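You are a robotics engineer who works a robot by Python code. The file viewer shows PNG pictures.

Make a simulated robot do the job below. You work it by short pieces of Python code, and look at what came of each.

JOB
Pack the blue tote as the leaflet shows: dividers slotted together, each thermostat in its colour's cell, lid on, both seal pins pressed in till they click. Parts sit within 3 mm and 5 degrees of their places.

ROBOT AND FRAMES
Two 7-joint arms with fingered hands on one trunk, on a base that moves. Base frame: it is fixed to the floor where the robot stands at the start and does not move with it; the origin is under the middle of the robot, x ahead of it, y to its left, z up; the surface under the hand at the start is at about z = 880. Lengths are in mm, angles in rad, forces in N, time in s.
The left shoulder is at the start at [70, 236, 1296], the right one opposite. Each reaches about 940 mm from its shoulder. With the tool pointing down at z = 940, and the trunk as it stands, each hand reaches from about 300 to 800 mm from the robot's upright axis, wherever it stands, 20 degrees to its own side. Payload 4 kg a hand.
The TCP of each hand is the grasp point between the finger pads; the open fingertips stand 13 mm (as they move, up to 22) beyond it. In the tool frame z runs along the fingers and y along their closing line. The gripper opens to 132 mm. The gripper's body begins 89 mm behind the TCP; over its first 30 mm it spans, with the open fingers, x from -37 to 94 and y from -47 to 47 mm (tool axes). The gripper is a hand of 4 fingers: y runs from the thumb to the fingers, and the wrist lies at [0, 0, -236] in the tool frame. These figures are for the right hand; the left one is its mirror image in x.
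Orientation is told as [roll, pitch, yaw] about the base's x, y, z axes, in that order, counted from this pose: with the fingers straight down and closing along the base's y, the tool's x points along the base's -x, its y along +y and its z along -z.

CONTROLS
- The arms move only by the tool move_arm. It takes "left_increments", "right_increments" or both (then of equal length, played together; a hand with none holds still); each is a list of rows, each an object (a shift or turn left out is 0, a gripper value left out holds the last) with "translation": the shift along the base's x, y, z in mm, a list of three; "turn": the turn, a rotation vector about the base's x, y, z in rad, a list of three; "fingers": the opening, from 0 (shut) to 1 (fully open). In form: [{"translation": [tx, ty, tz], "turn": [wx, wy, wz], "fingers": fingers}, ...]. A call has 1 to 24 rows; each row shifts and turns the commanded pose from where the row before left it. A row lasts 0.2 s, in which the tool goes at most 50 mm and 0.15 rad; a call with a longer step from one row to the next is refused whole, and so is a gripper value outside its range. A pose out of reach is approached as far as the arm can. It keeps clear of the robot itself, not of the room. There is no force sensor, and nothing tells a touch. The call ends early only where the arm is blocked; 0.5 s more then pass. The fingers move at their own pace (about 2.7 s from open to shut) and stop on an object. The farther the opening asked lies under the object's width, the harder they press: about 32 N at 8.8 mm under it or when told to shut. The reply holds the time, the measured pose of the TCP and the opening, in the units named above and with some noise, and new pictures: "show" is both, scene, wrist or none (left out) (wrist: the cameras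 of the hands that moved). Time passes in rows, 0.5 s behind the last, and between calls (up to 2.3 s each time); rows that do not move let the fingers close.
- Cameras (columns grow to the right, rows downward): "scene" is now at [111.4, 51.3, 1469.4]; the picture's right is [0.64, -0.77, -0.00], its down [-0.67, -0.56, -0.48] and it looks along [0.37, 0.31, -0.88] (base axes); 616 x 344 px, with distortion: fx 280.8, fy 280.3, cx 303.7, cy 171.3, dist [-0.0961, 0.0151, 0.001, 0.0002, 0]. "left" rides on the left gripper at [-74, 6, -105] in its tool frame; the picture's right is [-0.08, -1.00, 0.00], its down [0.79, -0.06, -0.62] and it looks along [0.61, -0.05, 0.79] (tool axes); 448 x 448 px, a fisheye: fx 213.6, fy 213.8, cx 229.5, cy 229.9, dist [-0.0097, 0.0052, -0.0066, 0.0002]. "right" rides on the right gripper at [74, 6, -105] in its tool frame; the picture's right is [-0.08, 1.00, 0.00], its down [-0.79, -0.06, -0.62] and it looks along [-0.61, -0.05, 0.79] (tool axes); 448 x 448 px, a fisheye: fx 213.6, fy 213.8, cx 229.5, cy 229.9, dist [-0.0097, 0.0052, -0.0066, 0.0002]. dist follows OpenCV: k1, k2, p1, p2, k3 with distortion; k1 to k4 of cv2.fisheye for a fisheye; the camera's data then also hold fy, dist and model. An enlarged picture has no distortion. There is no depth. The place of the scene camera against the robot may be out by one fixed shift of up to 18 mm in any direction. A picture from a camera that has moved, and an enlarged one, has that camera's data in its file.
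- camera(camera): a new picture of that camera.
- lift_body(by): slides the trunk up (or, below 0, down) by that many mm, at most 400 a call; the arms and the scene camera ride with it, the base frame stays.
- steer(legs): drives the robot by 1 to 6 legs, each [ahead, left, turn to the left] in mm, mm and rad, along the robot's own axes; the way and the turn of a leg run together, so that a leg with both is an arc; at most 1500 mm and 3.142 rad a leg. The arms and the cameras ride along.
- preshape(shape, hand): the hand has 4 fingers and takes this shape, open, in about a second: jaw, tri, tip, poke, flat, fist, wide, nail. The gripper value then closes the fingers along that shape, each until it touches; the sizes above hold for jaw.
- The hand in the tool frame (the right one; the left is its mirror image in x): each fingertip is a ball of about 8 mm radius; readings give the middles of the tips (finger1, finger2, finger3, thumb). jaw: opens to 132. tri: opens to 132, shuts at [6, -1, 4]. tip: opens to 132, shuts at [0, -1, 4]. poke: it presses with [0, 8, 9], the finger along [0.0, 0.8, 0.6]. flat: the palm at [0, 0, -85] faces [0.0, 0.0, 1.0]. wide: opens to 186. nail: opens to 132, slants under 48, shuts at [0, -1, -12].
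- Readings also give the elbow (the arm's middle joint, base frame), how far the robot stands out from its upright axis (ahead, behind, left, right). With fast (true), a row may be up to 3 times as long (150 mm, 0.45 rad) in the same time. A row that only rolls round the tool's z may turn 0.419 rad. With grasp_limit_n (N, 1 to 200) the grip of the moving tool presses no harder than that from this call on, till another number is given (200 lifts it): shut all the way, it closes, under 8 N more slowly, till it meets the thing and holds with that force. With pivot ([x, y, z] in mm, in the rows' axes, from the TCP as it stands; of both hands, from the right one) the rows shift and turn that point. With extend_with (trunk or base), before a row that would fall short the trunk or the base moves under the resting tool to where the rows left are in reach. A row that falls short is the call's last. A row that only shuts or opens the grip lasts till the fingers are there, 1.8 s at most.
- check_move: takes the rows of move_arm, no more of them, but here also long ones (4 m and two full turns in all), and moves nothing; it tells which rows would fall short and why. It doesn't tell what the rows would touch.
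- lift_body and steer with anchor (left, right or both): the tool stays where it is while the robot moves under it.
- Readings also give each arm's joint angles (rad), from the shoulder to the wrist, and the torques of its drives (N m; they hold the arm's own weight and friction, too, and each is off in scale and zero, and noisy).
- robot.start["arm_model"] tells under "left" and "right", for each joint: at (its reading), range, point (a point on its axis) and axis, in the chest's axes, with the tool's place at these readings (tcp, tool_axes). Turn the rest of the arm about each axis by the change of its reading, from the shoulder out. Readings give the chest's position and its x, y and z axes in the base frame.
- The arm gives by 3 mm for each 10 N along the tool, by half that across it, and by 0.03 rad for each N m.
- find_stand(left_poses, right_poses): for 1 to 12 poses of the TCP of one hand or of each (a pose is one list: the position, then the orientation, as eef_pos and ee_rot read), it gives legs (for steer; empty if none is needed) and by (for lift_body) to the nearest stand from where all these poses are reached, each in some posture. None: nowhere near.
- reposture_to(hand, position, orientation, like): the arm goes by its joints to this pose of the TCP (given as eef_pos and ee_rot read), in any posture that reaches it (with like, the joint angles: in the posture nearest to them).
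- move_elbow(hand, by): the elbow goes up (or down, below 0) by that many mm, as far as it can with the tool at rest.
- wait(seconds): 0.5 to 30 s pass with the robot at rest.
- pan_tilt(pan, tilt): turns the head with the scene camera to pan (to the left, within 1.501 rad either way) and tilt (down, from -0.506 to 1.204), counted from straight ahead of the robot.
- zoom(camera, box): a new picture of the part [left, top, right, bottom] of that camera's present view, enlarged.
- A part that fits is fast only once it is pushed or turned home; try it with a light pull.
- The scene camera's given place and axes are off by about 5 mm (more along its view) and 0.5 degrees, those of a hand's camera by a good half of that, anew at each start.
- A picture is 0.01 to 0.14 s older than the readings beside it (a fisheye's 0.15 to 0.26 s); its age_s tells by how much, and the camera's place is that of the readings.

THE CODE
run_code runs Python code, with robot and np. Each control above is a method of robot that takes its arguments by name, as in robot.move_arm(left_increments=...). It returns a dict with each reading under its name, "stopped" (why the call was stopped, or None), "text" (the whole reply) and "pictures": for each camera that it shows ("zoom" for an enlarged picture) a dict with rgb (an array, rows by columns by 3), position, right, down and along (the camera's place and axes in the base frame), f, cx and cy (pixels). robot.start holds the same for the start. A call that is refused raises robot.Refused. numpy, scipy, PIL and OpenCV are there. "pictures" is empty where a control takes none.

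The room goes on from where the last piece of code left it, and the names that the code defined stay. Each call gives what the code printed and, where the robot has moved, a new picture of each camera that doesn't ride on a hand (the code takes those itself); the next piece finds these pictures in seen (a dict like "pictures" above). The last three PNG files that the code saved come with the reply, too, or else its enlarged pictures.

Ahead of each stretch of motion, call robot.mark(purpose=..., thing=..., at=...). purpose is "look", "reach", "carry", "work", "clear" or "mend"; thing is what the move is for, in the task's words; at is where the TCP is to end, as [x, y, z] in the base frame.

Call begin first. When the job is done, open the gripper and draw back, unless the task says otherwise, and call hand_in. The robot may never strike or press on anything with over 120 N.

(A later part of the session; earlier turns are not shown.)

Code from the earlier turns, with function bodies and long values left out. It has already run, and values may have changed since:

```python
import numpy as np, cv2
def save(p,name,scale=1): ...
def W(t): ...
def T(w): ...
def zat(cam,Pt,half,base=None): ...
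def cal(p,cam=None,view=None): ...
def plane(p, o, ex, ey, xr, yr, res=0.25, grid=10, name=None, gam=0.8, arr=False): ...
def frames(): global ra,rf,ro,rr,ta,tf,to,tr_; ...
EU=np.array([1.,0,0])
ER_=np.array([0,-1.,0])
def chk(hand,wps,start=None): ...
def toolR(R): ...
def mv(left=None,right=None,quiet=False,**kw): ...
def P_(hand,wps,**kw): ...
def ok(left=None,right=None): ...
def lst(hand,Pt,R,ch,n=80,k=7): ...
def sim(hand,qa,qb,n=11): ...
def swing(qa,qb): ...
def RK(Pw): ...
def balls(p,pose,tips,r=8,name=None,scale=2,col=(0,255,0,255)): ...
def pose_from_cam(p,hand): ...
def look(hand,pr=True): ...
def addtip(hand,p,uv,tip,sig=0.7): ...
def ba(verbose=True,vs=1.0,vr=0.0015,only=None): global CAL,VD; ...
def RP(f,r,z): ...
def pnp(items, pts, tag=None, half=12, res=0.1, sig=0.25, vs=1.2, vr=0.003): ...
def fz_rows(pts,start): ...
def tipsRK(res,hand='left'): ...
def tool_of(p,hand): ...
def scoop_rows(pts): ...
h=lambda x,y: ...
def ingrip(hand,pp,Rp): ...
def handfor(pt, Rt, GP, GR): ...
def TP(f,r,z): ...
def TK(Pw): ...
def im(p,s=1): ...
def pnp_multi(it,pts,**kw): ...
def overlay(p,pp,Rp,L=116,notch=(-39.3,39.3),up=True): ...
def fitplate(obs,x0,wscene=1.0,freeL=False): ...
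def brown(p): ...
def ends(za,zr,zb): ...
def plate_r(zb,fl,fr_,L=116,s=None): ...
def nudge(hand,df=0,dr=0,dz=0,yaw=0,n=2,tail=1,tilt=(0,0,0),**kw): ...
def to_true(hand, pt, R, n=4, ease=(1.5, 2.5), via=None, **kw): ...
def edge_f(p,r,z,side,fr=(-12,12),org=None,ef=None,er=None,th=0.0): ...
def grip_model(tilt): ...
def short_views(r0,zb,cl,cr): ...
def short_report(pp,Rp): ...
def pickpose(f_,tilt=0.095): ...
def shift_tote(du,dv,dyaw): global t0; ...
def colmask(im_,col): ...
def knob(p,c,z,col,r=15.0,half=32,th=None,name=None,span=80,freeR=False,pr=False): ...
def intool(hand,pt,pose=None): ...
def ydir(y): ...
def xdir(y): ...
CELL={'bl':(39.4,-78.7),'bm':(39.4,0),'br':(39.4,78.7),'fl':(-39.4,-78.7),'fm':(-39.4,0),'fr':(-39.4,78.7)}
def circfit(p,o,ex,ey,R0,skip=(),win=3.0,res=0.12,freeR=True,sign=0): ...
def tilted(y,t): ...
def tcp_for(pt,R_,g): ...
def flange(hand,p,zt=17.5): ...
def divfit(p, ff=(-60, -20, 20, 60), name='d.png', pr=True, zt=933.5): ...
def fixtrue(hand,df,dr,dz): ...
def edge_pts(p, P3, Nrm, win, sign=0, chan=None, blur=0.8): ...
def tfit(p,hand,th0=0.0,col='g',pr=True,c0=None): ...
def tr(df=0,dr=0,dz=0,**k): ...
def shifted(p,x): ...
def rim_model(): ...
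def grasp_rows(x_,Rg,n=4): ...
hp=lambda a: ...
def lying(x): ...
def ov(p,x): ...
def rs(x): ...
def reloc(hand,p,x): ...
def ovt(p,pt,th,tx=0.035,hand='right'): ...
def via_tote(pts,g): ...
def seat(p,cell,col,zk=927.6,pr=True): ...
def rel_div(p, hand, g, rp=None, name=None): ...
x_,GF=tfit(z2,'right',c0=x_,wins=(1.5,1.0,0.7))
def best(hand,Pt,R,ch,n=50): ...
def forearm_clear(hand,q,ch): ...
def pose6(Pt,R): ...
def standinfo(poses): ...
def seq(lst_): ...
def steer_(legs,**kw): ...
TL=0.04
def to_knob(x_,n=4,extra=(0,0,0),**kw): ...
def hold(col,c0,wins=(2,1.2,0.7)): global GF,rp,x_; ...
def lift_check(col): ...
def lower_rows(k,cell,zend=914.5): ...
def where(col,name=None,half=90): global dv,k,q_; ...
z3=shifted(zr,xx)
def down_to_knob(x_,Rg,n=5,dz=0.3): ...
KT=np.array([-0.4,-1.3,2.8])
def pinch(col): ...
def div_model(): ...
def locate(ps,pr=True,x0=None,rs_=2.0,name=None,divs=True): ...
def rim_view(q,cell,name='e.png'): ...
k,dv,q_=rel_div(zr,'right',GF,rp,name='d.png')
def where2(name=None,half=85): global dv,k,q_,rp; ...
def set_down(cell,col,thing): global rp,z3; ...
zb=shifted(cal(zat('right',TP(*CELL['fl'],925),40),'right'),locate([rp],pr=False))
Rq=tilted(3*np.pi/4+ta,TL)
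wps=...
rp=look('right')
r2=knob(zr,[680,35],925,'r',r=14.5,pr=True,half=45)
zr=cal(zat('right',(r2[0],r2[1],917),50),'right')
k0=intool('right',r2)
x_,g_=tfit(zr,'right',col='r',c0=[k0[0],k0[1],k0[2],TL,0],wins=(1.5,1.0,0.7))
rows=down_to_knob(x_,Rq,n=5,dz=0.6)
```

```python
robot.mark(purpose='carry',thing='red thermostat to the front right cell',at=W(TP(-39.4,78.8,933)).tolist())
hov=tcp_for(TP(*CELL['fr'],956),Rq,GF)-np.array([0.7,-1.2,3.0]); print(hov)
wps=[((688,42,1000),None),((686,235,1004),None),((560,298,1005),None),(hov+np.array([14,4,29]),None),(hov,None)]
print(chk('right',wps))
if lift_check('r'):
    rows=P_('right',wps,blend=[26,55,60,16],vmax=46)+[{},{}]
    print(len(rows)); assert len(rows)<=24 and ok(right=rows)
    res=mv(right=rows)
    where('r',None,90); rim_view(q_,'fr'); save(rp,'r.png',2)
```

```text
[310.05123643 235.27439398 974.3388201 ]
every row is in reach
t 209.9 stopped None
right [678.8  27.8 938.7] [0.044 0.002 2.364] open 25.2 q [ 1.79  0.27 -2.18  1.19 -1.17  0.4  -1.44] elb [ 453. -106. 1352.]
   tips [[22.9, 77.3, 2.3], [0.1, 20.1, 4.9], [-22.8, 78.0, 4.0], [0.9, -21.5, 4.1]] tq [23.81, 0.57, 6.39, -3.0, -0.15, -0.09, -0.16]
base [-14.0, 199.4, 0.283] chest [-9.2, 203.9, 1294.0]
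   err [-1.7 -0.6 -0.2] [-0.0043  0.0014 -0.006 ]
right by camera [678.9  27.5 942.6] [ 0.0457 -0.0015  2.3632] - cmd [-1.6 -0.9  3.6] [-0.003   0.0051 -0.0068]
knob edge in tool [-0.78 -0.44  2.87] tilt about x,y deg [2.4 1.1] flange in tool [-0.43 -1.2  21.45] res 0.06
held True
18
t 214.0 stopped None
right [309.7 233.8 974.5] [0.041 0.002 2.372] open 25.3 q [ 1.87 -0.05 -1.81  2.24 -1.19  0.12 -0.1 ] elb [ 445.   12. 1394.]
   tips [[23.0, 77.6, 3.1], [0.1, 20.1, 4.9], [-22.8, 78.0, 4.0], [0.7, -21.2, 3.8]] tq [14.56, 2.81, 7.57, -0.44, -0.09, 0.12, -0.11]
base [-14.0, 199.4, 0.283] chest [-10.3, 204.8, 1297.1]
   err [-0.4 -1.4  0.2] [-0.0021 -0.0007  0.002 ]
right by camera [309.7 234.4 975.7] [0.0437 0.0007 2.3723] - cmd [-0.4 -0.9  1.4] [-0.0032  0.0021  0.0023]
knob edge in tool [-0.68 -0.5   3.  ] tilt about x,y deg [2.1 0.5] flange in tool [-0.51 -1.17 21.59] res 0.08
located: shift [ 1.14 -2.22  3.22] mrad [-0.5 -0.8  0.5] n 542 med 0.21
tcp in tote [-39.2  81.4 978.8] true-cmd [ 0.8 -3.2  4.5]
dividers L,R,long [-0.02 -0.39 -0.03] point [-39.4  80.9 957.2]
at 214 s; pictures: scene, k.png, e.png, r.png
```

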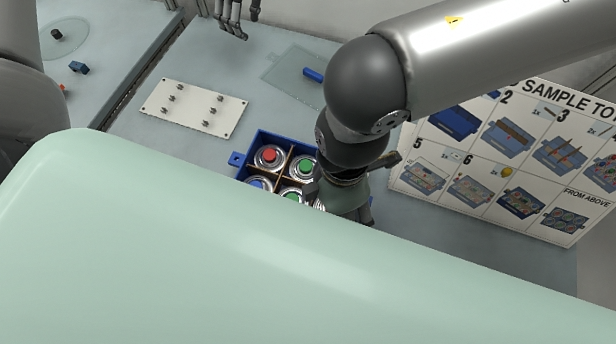

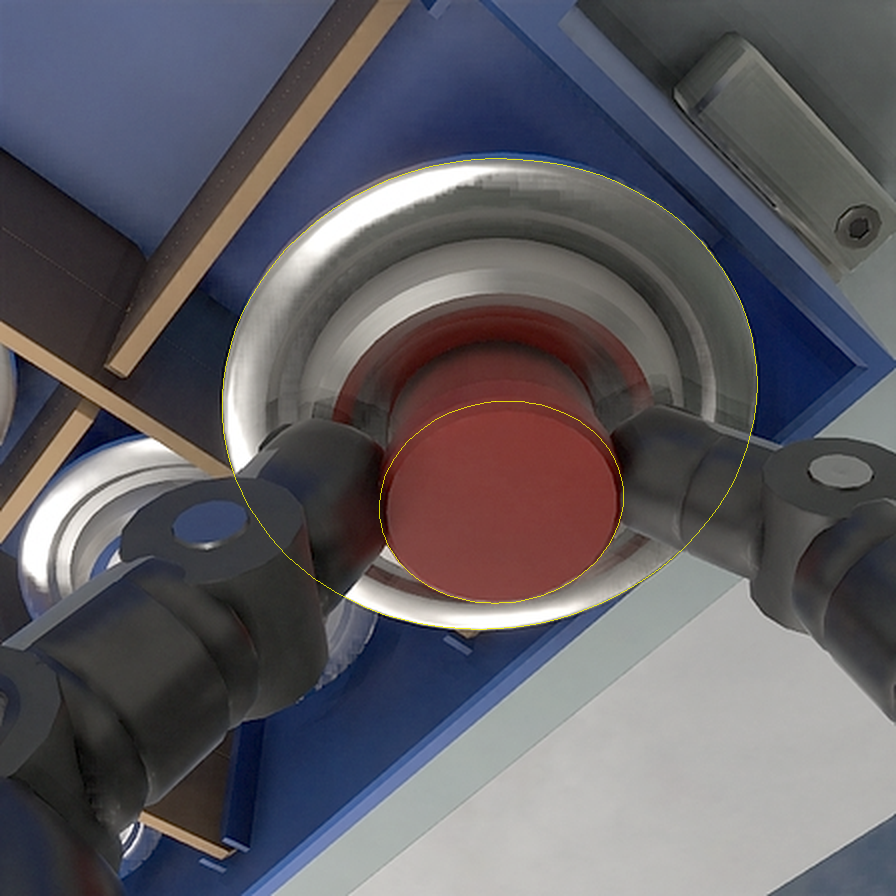

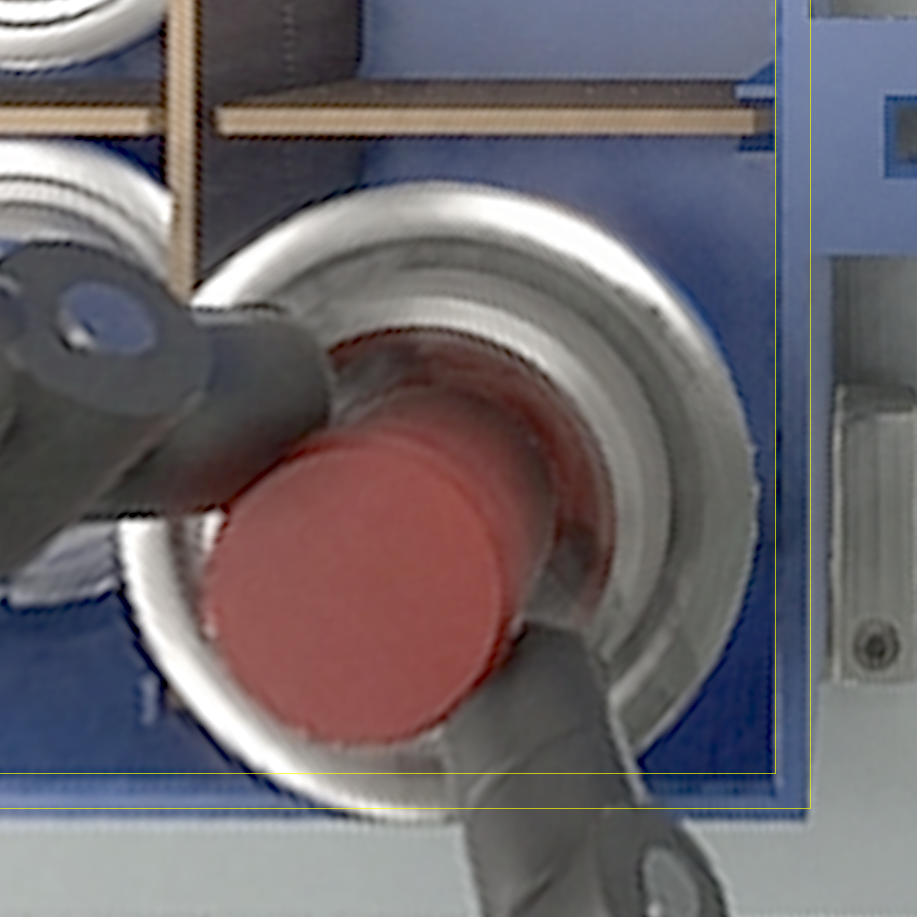

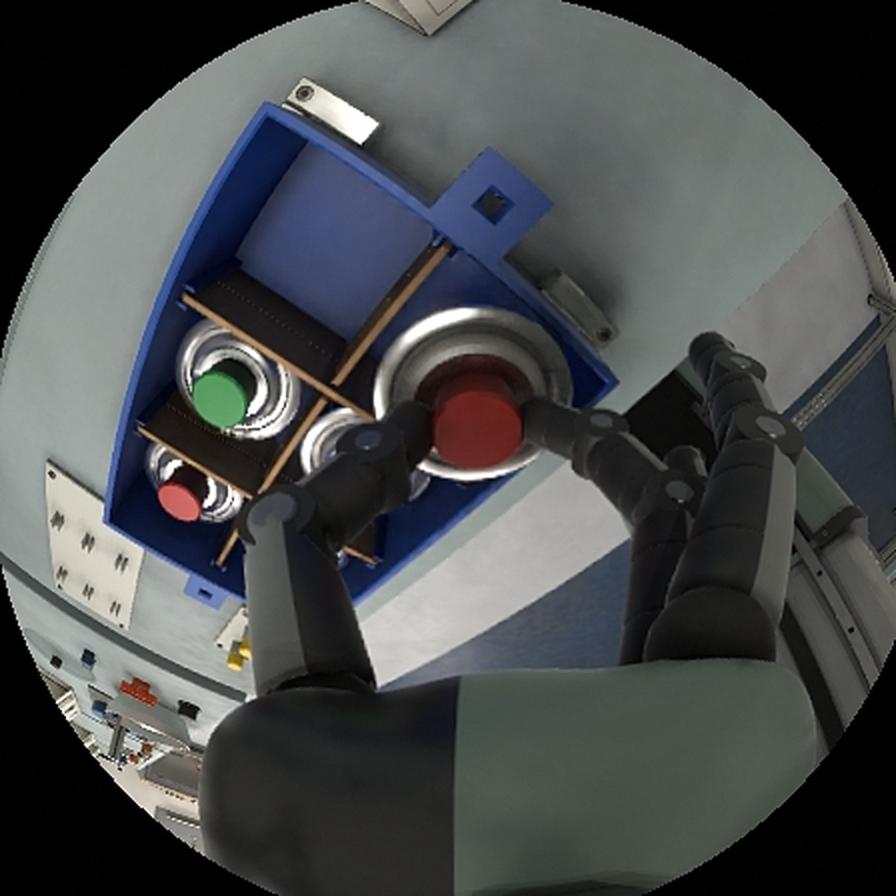

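```python
k=k+np.array([0.4,0.3,-1.0])
rows=lower_rows(k,'fr'); assert ok(right=rows)
res=mv(right=rows)
where2(); rim_view(q_,'fr')
```

```text
lower -0.4 -2.4 -41.7
t 216.1 stopped None
right [308.6 237.3 932.9] [0.041 0.002 2.372] open 25.3 q [ 1.79 -0.1  -1.9   2.19 -1.17  0.02 -0.13] elb [ 448.   24. 1362.]
   tips [[23.0, 77.6, 3.1], [0.1, 20.1, 4.9], [-22.8, 78.0, 4.0], [0.7, -21.2, 3.8]] tq [14.73, 2.18, 7.58, 0.29, -0.1, 0.13, -0.19]
base [-14.0, 199.4, 0.283] chest [-10.3, 204.8, 1297.1]
   err [-1.1 -0.4  0.3] [-0.0021 -0.0007  0.002 ]
right by camera [308.7 237.8 934.9] [0.043  0.0015 2.3731] - cmd [-1.   0.2  2.3] [-0.0032  0.0011  0.0031]
located: shift [ 1.27 -2.52  1.97] mrad [ 0.5 -1.   0.5] n 466 med 0.24
tcp in tote [-40.   78.1 936.9] true-cmd [ 0.3 -2.3  4.2]
dividers L,R,long [-0.04 -0.39 -0.03] point [-40.2  77.5 915.3]
at 216 s; pictures: scene, c.png, e.png
```

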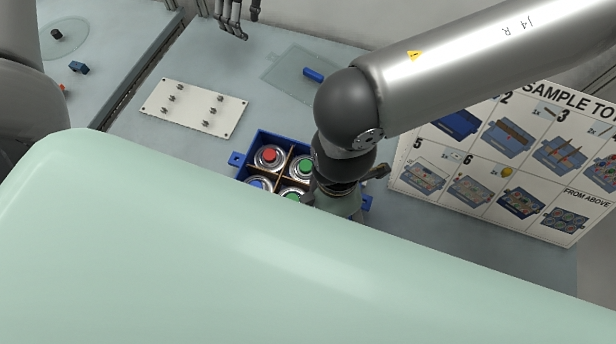

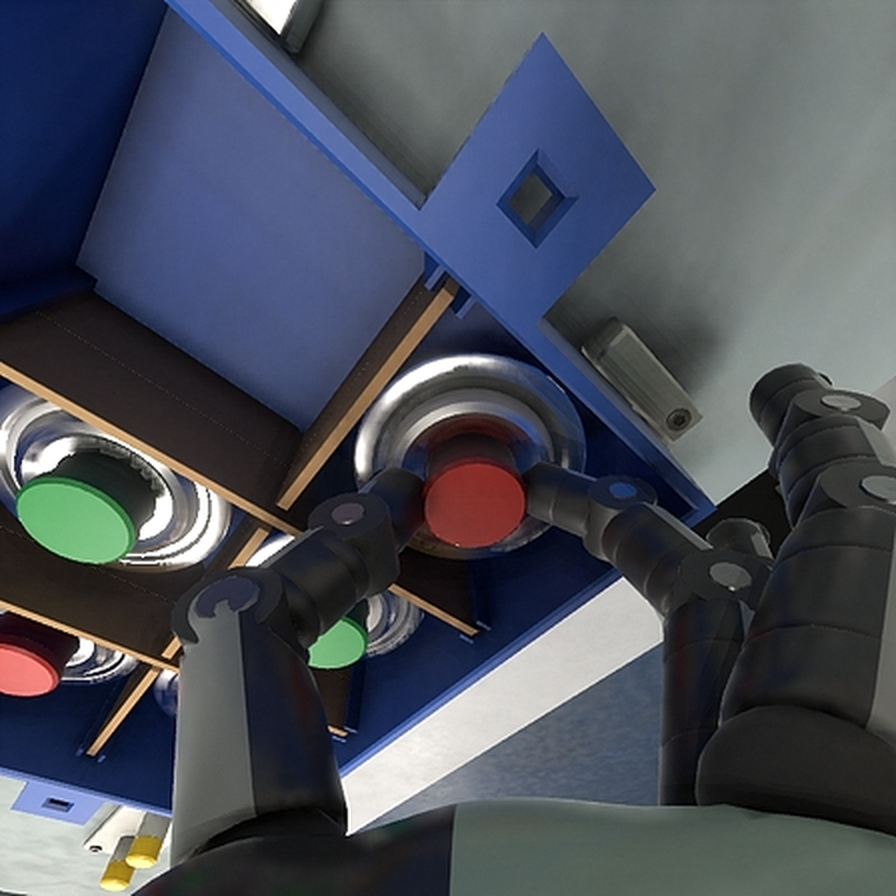

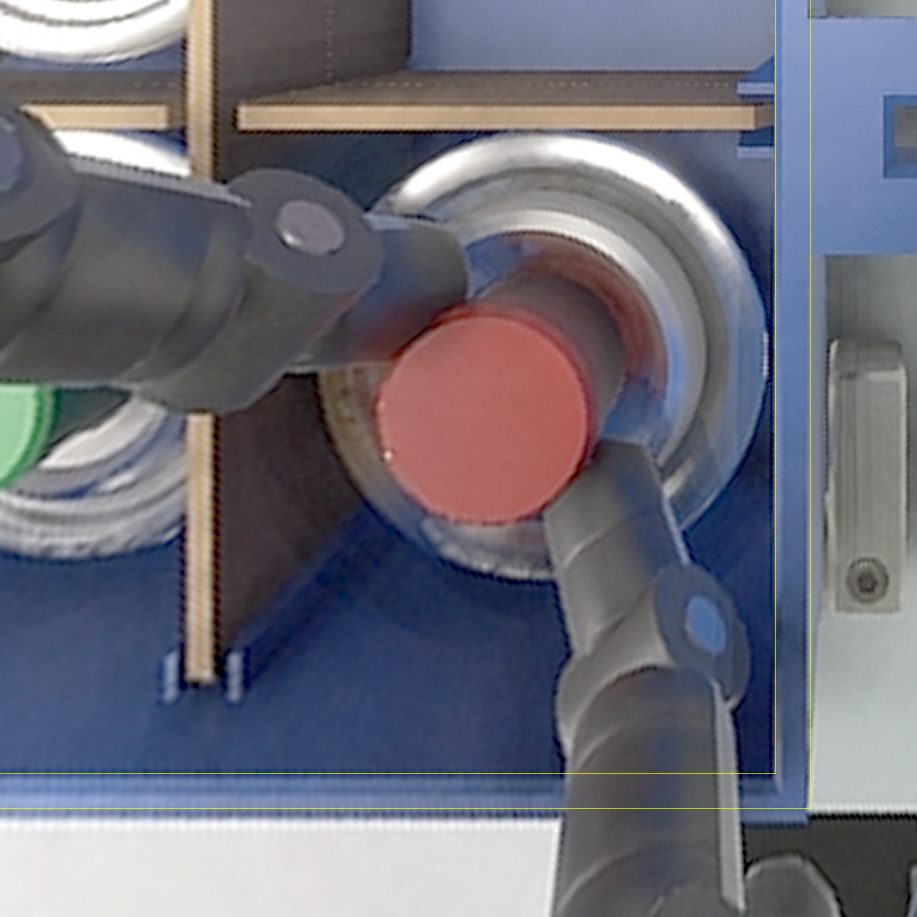

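```python
k=k+np.array([0.3,0.2,-0.6])
set_down('fr','r','red thermostat in the front right cell')
seat(z3,'bm','g',929.3);
```

```text
t 216.8 stopped None
right [307.9 236.7 928.5] [0.041 0.002 2.373] open 25.3 q [ 1.78 -0.1  -1.91  2.19 -1.16  0.01 -0.13] elb [ 449.   25. 1360.]
   tips [[23.0, 77.6, 3.1], [0.1, 20.1, 4.9], [-22.8, 78.0, 4.0], [0.7, -21.2, 3.8]] tq [15.02, 2.88, 7.43, 1.01, -0.02, 0.0, -0.12]
base [-14.0, 199.4, 0.283] chest [-10.3, 204.8, 1297.1]
   err [-2.3  0.1 -0.1] [-0.0021 -0.0007  0.003 ]
t 219.2 stopped None
right [308.4 237.  972.1] [0.039 0.002 2.371] open 32.3 q [ 1.86 -0.06 -1.81  2.23 -1.2   0.11 -0.1 ] elb [ 447.   12. 1391.]
   tips [[23.1, 102.2, -11.7], [-0.5, 24.0, 4.7], [-23.1, 99.6, -10.7], [-0.3, -25.5, 4.0]] tq [14.01, 2.88, 6.96, -0.42, -0.08, 0.12, -0.19]
base [-14.0, 199.4, 0.283] chest [-10.5, 204.7, 1297.1]
   err [-1.8  0.4 -0.5] [-0.0007 -0.0021  0.001 ]
right by camera [308.1 235.9 974. ] [0.0411 0.0042 2.3708] - cmd [-2.1 -0.7  1.4] [-0.0037 -0.0023  0.0008]
located: shift [ 1.61 -1.07 -1.2 ] mrad [ 0.  -0.7  1.2] n 529 med 0.23
fr off (f,r) [-1.5 -1.1] free fit [-1.8 -1.2] cam at [  16.  127. 1079.]
bm off (f,r) [0.8 0.2] free fit [0.8 0.2] cam at [  16.  127. 1079.]
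at 219 s; pictures: scene, c.png
```

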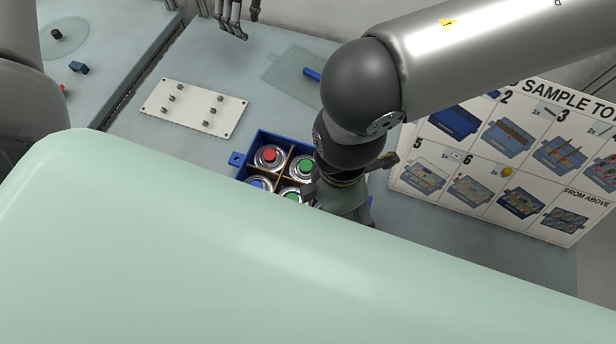

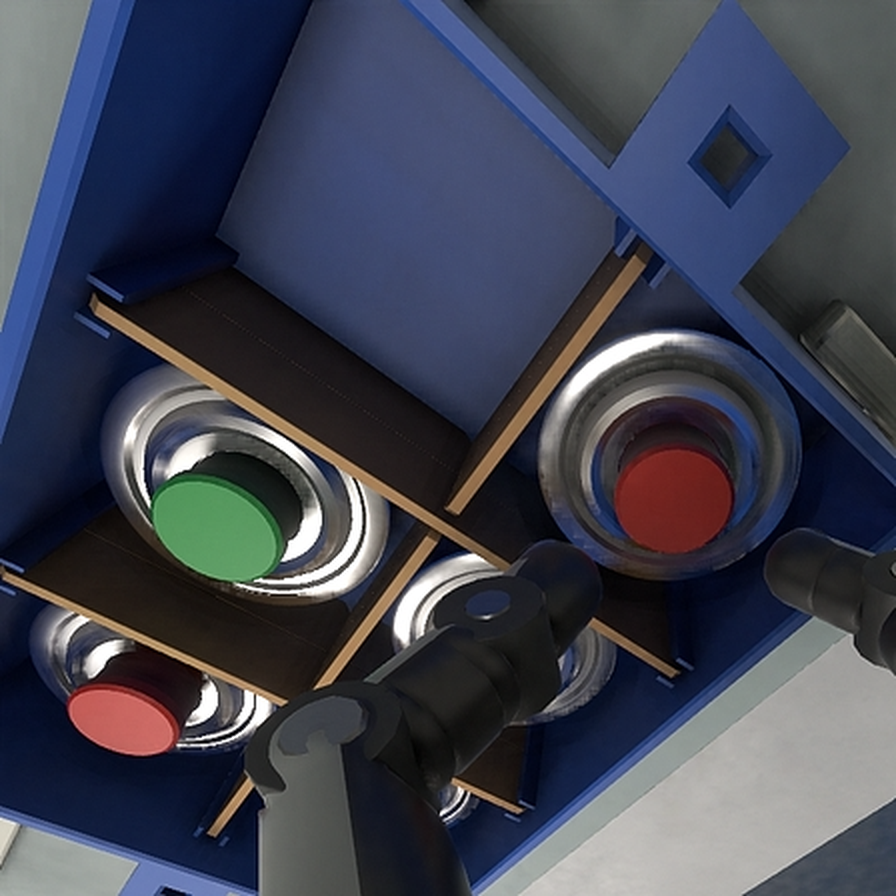

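```python
xx=locate([rp],pr=False)
sp=robot.camera(camera='scene')['pictures']['scene']
ze=shifted(cal(zat('right',(440,140,890),45),'right'),xx); save(ze,'c.png',2)
plane(ze,np.array([440,140,881.]),ER_,EU,(-50,50),(-50,50),0.15,grid=10,name='a.png')
zs=cal(zat('scene',(450,140,920),70),'scene',view='nowscene'); save(zs,'s.png',2); print(T(ze['position']),T(zs['position']))
```

```text
[ 366.4270693   187.21183652 1079.59805509] [ 155.0139689   236.21310533 1459.67115592]
at 219 s; pictures: c.png, a.png, s.png
```

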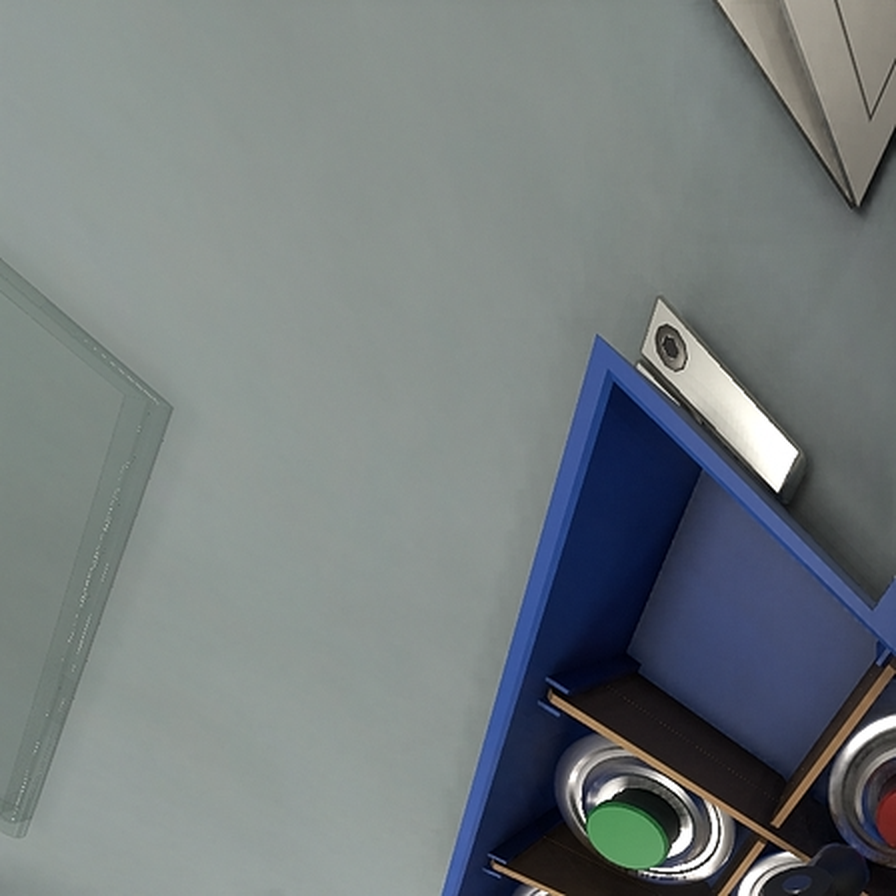

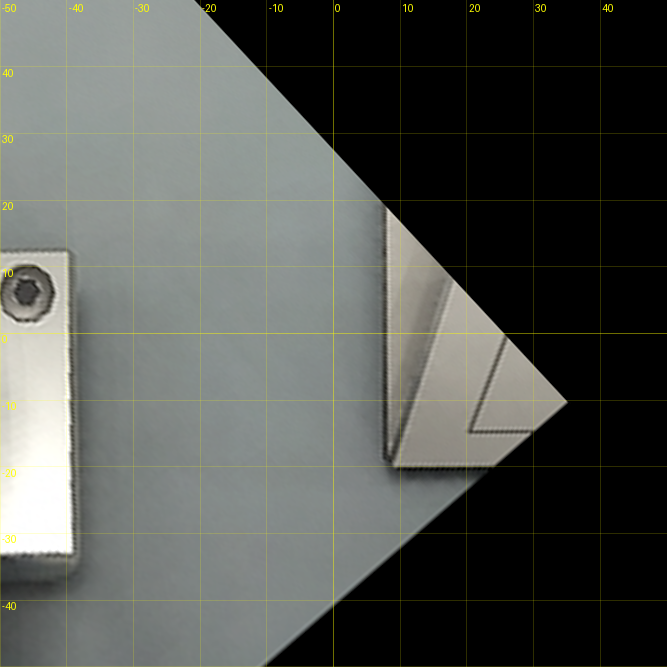

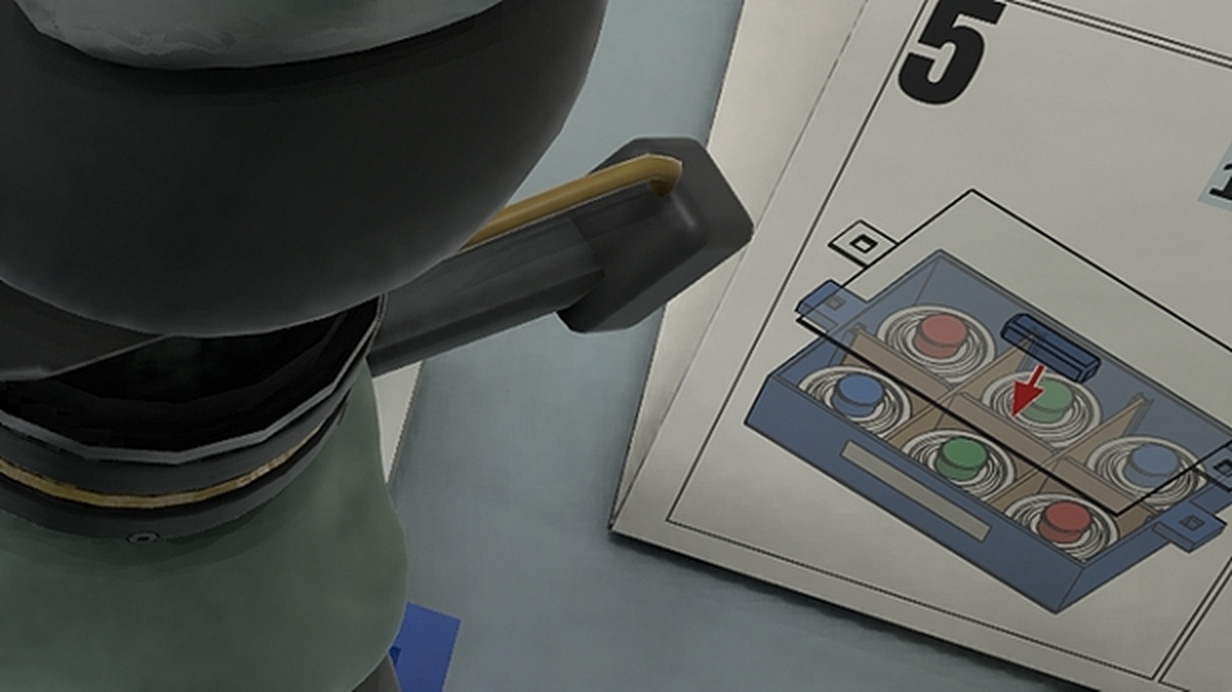

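```python
Rg=tilted(np.pi,TL)
robot.mark(purpose='reach',thing='second blue thermostat',at=W((706,-132,927)).tolist())
wps=[((340,250,1000),None),((560,300,1003),tilted(2.65,TL)),((690,245,1003),tilted(2.85,TL)),((698,-105,1000),Rg),((705,-131,958),Rg)]
print(chk('right',wps))
rows=P_('right',wps,blend=[20,50,55,22],vmax=48,wmax=0.14,fingers=46/132)+[{}]
print(len(rows)); assert ok(right=rows)
res=mv(right=rows)
rp=look('right'); save(rp,'r.png',2)
zr=cal(zat('right',(706,-132,917),55),'right')
b1=knob(zr,[706,-132],925,'b',r=14.5,pr=True,half=35); k0=intool('right',b1)
x_,g_=tfit(zr,'right',col='b',c0=[k0[0],k0[1],k0[2],TL,0],wins=(1.5,1.0,0.7)); tfit.img.save('k.png')
```

```text
every row is in reach
19
t 223.5 stopped None
right [ 704.4 -134.2  958.8] [0.043  0.001  3.1392] open 44.7 q [ 1.85  0.47 -2.33  1.1  -1.13  0.46 -2.49] elb [ 426. -171. 1363.]
   tips [[23.1, 102.2, -11.7], [0.3, 30.7, 4.8], [-23.1, 99.6, -10.7], [0.0, -32.2, 3.6]] tq [22.59, -1.55, 5.18, -3.22, 0.03, -0.01, -0.2]
base [-14.0, 199.4, 0.283] chest [-9.9, 203.9, 1297.1]
   err [-0.6 -3.2  0.8] [-0.003  -0.001  -0.0024]
right by camera [ 704.6 -133.7  960.3] [0.0433 0.002  3.1379] - cmd [-0.4 -2.7  2.3] [-0.0033 -0.002  -0.0037]
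knob right [ 707.  -130.3  925. ] r 14.5 n 50 med res 0.05
knob edge in tool [ 1.62 -5.03 36.12] tilt about x,y deg [2.5 0.5] flange in tool [ 1.8  -5.83 54.7 ] res 0.07
at 223 s; pictures: scene, r.png, k.png
```

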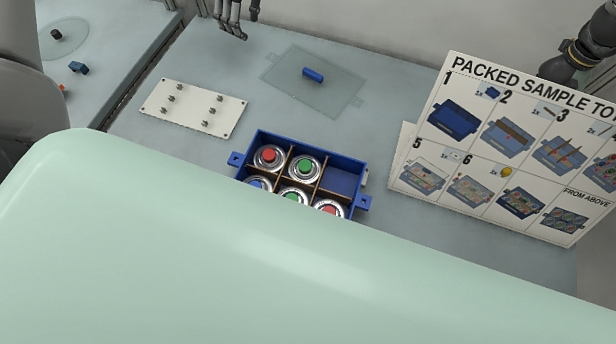

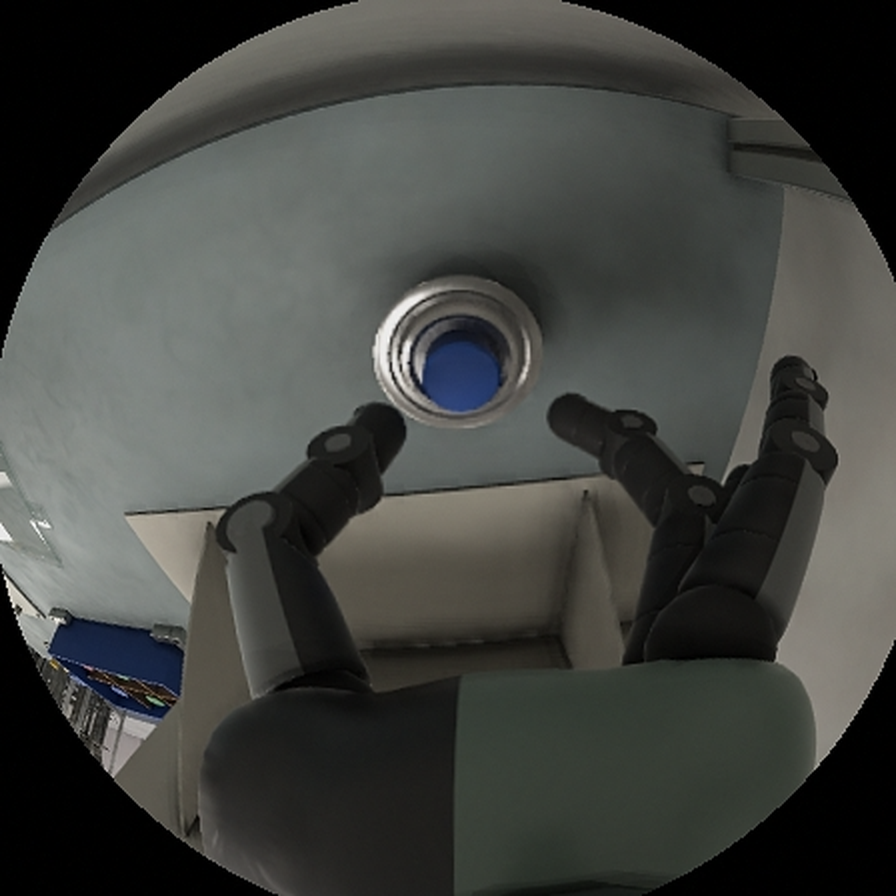

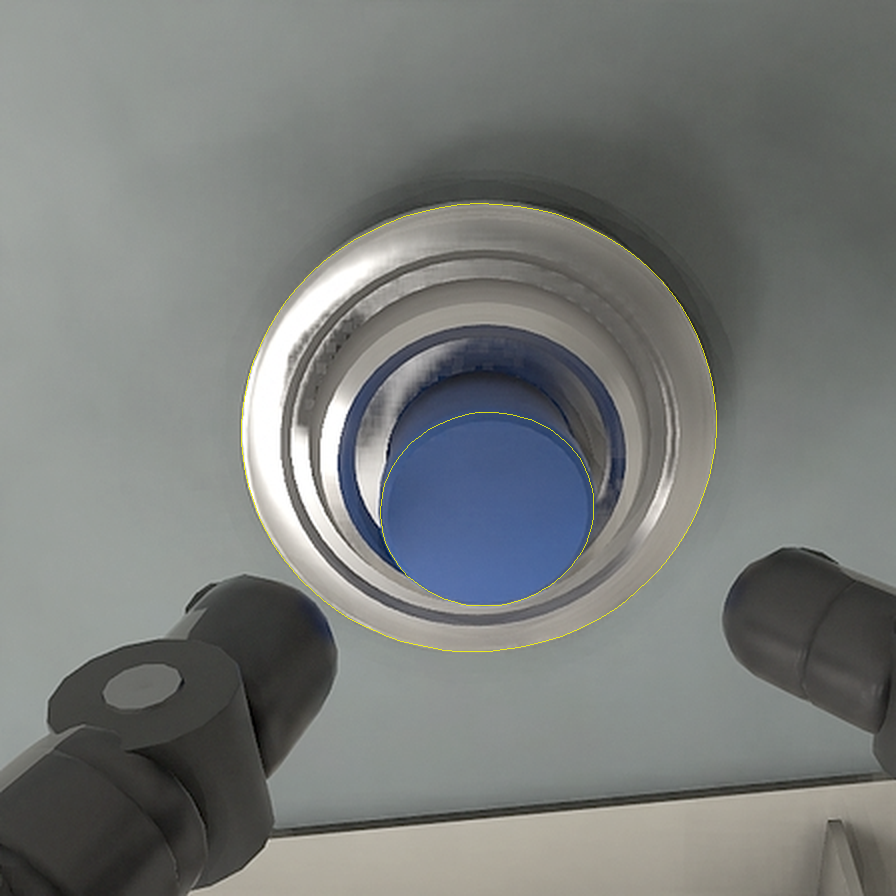

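```python
rows=down_to_knob(x_,Rg,n=5,dz=0.3); assert ok(right=rows)
res=mv(right=rows)
hold('b',[-0.6,-1.1,3,TL,0],wins=(3,1.2,0.7))
if np.linalg.norm(x_[:3]-KT)<3.2: pinch('b')
```

```text
knob [ 706.3 -130.2  924. ] tcp [ 706.7 -131.4  927.2]
t 225.8 stopped None
right [ 706.2 -130.1  924.7] [ 0.043  -0.001   3.1392] open 39.8 q [ 1.74  0.47 -2.24  1.03 -1.14  0.39 -2.54] elb [ 431. -173. 1337.]
   tips [[23.0, 102.4, -12.0], [0.0, 26.6, 5.1], [-22.7, 104.0, -11.6], [0.0, -29.5, 2.9]] tq [24.11, 0.06, 5.98, -2.47, -0.11, -0.19, -0.13]
base [-14.0, 199.4, 0.283] chest [-9.1, 202.0, 1297.6]
   err [-0.9 -1.4 -0.2] [-0.003   0.001  -0.0024]
right by camera [ 705.6 -130.3  926.4] [ 0.0447 -0.      3.1383] - cmd [-1.5 -1.5  1.6] [-0.0047  0.     -0.0033]
knob edge in tool [-1.42 -1.04  2.7 ] tilt about x,y deg [2.3 0.1] flange in tool [-1.38 -1.8  21.28] res 0.06
corr [-1.  -0.3  0.1]
t 227.6 stopped None
right [ 706.  -131.   924.8] [ 0.043  -0.001   3.1392] open 26.6 q [ 1.74  0.47 -2.24  1.04 -1.14  0.38 -2.53] elb [ 430. -173. 1334.]
   tips [[23.9, 87.5, -0.6], [-0.5, 19.7, 4.1], [-22.4, 88.8, -1.0], [-0.1, -20.8, 3.2]] tq [24.13, -0.69, 5.72, -2.84, -0.09, -0.12, -0.15]
base [-14.0, 199.4, 0.283] chest [-9.0, 201.9, 1297.6]
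   err [-0.1 -2.  -0.2] [-0.003   0.001  -0.0024]
right by camera [ 705.6 -130.1  925.8] [0.0444 0.0011 3.1392] - cmd [-0.5 -1.1  0.8] [-0.0044 -0.0011 -0.0024]
knob edge in tool [-0.09 -0.32  2.68] tilt about x,y deg [2.4 0.1] flange in tool [-0.05 -1.11 21.27] res 0.08
at 228 s; pictures: scene, k.png
```

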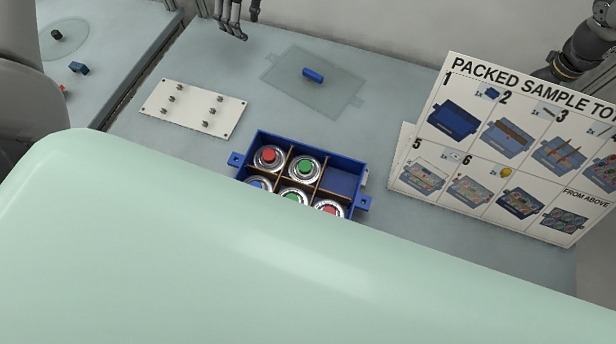

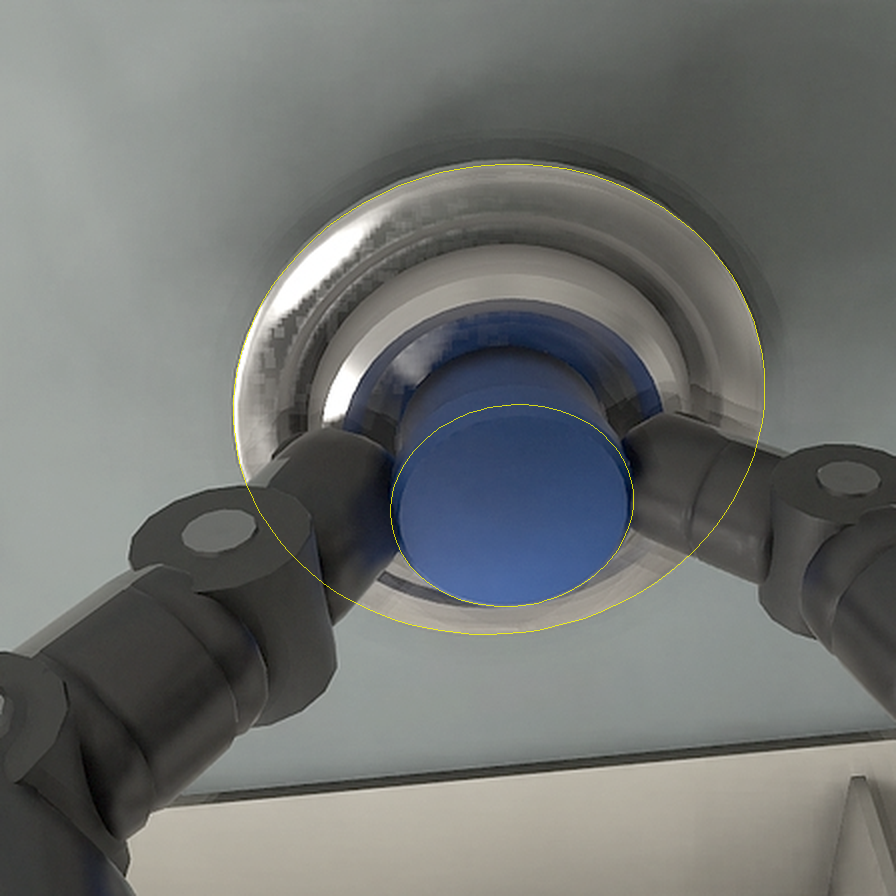

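```python
Rq=tilted(5*np.pi/4+ta+0.01,TL)
robot.mark(purpose='carry',thing='blue thermostat to the back right cell',at=W(TP(39.4,78.8,933)).tolist())
hov=tcp_for(TP(*CELL['br'],956),Rq,GF)-np.array([0.5,-2,3.2]); print(hov)
wps=[((702,-118,998),None),((690,250,1004),tilted(3.3,TL)),((560,305,1005),tilted(3.62,TL)),(hov+np.array([12,6,29]),Rq),(hov,Rq)]
print(chk('right',wps))
if lift_check('b'):
    rows=P_('right',wps,blend=[26,55,60,16],vmax=47)+[{},{}]
    print(len(rows)); assert len(rows)<=24 and ok(right=rows)
    res=mv(right=rows)
    where('b',None,90); rim_view(q_,'br'); save(rp,'r.png',2); seat(q_,'fr','r',929.3)
```

```text
[389.0914607  237.56264835 974.09233939]
every row is in reach
t 228.7 stopped None
right [ 704.9 -130.3  940.6] [0.043  0.001  3.1392] open 25.9 q [ 1.77  0.48 -2.24  1.05 -1.17  0.39 -2.54] elb [ 429. -176. 1343.]
   tips [[22.4, 79.9, 2.7], [-0.5, 19.7, 4.1], [-23.8, 78.6, 4.3], [-0.1, -20.8, 3.2]] tq [23.57, -0.88, 5.56, -3.09, -0.13, -0.06, -0.21]
base [-14.0, 199.4, 0.283] chest [-9.1, 201.8, 1297.6]
   err [-1.1 -1.3  0.6] [-0.003  -0.001  -0.0024]
right by camera [ 705.5 -130.2  942.4] [0.0457 0.0005 3.1381] - cmd [-0.6 -1.2  2.4] [-0.0057 -0.0005 -0.0035]
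knob edge in tool [-0.18 -0.27  3.  ] tilt about x,y deg [2.1 0.1] flange in tool [-0.14 -0.94 21.59] res 0.06
held True
20
t 233.3 stopped None
right [389.5 236.7 972.3] [ 0.046  0.002 -2.336] open 25.9 q [ 1.88  0.   -1.86  2.08 -1.21  0.12 -1.89] elb [ 446.  -11. 1395.]
   tips [[23.1, 79.1, 2.8], [-0.5, 19.7, 4.1], [-23.8, 78.6, 4.3], [-0.1, -20.8, 3.2]] tq [16.04, 3.67, 7.71, -0.84, -0.06, -0.16, -0.17]
base [-14.0, 199.4, 0.283] chest [-10.2, 204.0, 1294.2]
   err [ 0.4 -0.9 -1.8] [-0.0027 -0.0057 -0.0036]
right by camera [390.2 237.5 975.7] [ 0.0459  0.0024 -2.3366] - cmd [ 1.1 -0.1  1.6] [-0.0023 -0.0059 -0.0043]
knob edge in tool [ 0.16 -0.34  3.17] tilt about x,y deg [ 2.1 -0.3] flange in tool [ 0.07 -1.01 21.76] res 0.05
located: shift [ 0.48 -0.62  1.76] mrad [0.5 0.  2. ] n 466 med 0.23
tcp in tote [ 40.8  77.7 977.4] true-cmd [ 1.7 -0.7  3.3]
dividers L,R,long [-0.13 -0.78  0.26] point [ 40.9  77.6 955.6]
fr off (f,r) [-3.8 -1.5] free fit [-12.5   8. ] cam at [  88.   21. 1084.]
at 233 s; pictures: scene, k.png, e.png, r.png
```

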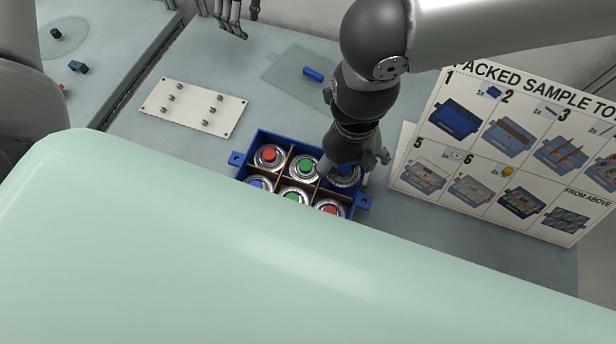

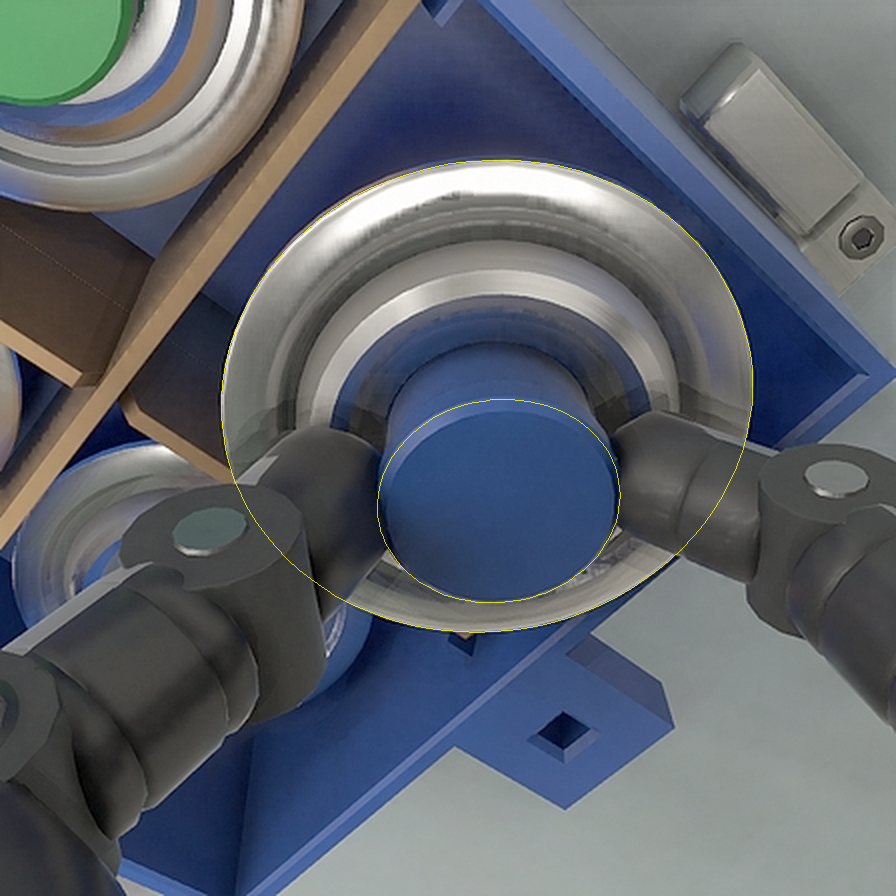

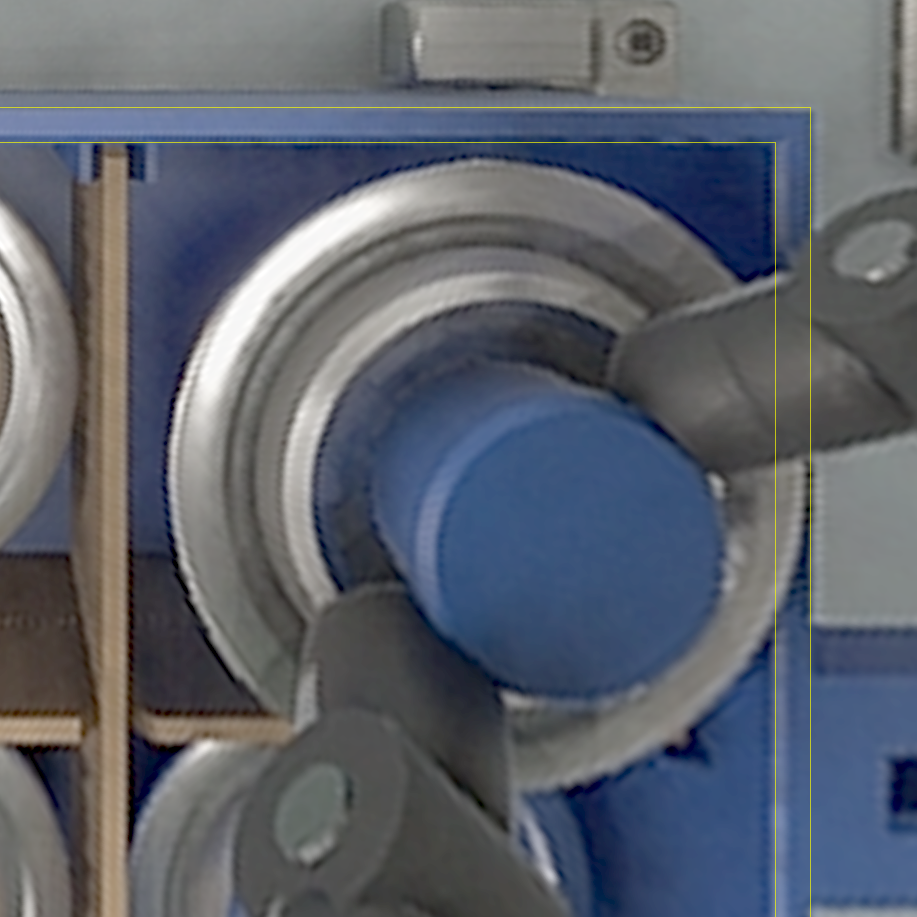

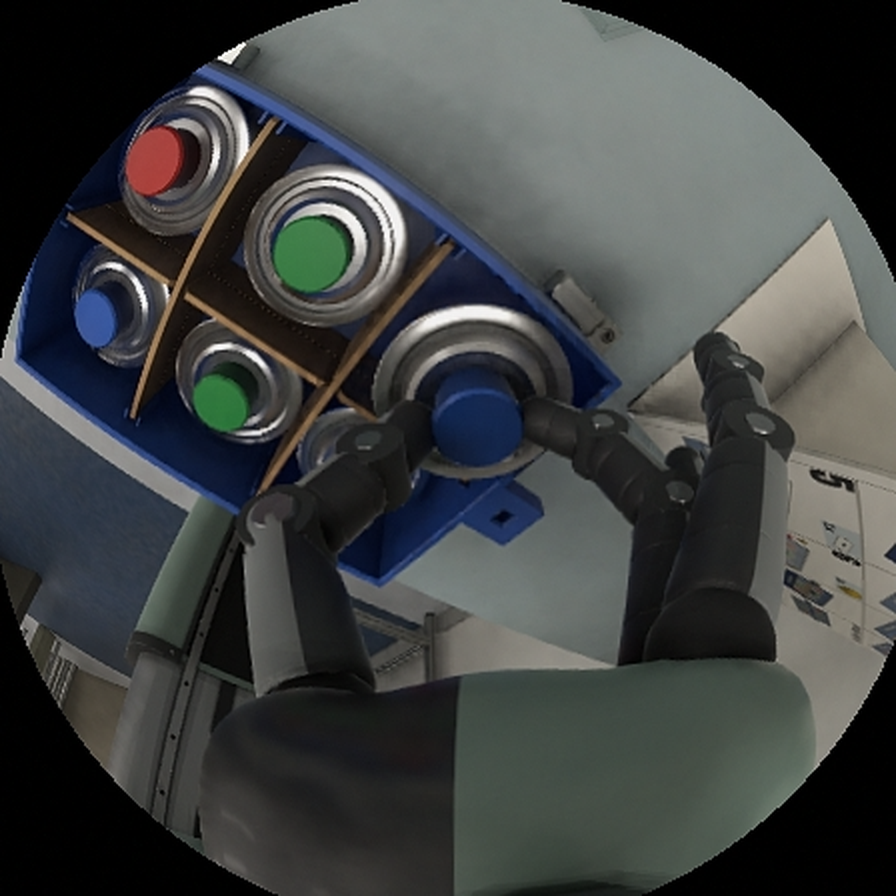

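```python
for c_,cl in (('bm','g'),('fm','g'),('bl','r'),('fl','b')):
    zb=shifted(cal(zat('right',TP(*CELL[c_],925),40),'right'),locate([rp],pr=False)) if False else None
xx=locate([rp],pr=False); rq=shifted(rp,xx)
for c_,cl in (('bm','g'),('fm','g'),('bl','r'),('fl','b')): seat(rq,c_,cl,929.3)
rows=lower_rows(k,'br'); assert ok(right=rows)
res=mv(right=rows)
where2(); rim_view(q_,'br')
```

```text
bm off (f,r) [0.3 1.2] free fit [-0.4  0.9] cam at [  88.   21. 1084.]
fm off (f,r) [-0.8  0.2] free fit [-1.2 -0. ] cam at [  88.   21. 1084.]
bl off (f,r) [-1.1 -1.4] free fit [-0.6 -0.7] cam at [  88.   21. 1084.]
Traceback (most recent call last):
  File "code180", line 4, in <module>
    for c_,cl in (('bm','g'),('fm','g'),('bl','r'),('fl','b')): seat(rq,c_,cl,929.3)
                                                                ~~~~^^^^^^^^^^^^^^^^
  File "code145", line 8, in seat
    f0,r0=CELL[cell]; k_=knob(p,TP(f0,r0,0),zk,col,freeR=True,r=14.5,half=24); k2=knob(p,TP(f0,r0,0),zk,col,r=14.5,half=24)
                         ~~~~^^^^^^^^^^^^^^^^^^^^^^^^^^^^^^^^^^^^^^^^^^^^^^^^
  File "code106", line 21, in knob
    s=least_squares(lambda x:np.r_[np.linalg.norm(pts-x[:2],axis=1)-x[2],(x[2]-r)*(0.01 if freeR else 30)],np.r_[q,r],loss='cauchy',f_scale=0.15); q=s.x[:2]
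  File "code106", line 21, in <lambda>
    s=least_squares(lambda x:np.r_[np.linalg.norm(pts-x[:2],axis=1)-x[2],(x[2]-r)*(0.01 if freeR else 30)],np.r_[q,r],loss='cauchy',f_scale=0.15); q=s.x[:2]
                                                  ~~~^~~~~~
ValueError: operands could not be broadcast together with shapes (0,) (2,)
at 233 s; pictures: none, as the robot has not moved
```

```python
rows=lower_rows(k,'br'); assert ok(right=rows)
res=mv(right=rows)
where2(); rim_view(q_,'br')
```

```text
lower -1.5 1.2 -41.1
t 235.2 stopped None
right [386.3 235.4 933. ] [ 0.046  0.004 -2.336] open 25.9 q [ 1.81 -0.02 -1.94  2.05 -1.18  0.02 -1.91] elb [ 452.   -3. 1363.]
   tips [[23.1, 79.1, 2.8], [-0.5, 19.7, 4.1], [-23.8, 78.6, 4.3], [-0.1, -20.8, 3.2]] tq [17.04, 2.96, 7.86, 0.34, -0.16, -0.11, -0.13]
base [-14.0, 199.4, 0.283] chest [-10.2, 203.9, 1294.2]
   err [-1.3 -0.9  0. ] [-0.0013 -0.0071 -0.0036]
right by camera [387.3 233.4 934.8] [ 0.0452  0.0036 -2.3351] - cmd [-0.3 -2.9  1.8] [-0.001  -0.0063 -0.0027]
located: shift [2.78 1.19 1.14] mrad [-0.7  0.1  0.9] n 371 med 0.26
tcp in tote [ 40.1  80.  936. ] true-cmd [ 2.6 -1.8  3. ]
dividers L,R,long [  nan -0.69  0.4 ] point [ 40.2  79.9 914.2]
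at 235 s; pictures: scene, c.png, e.png
```

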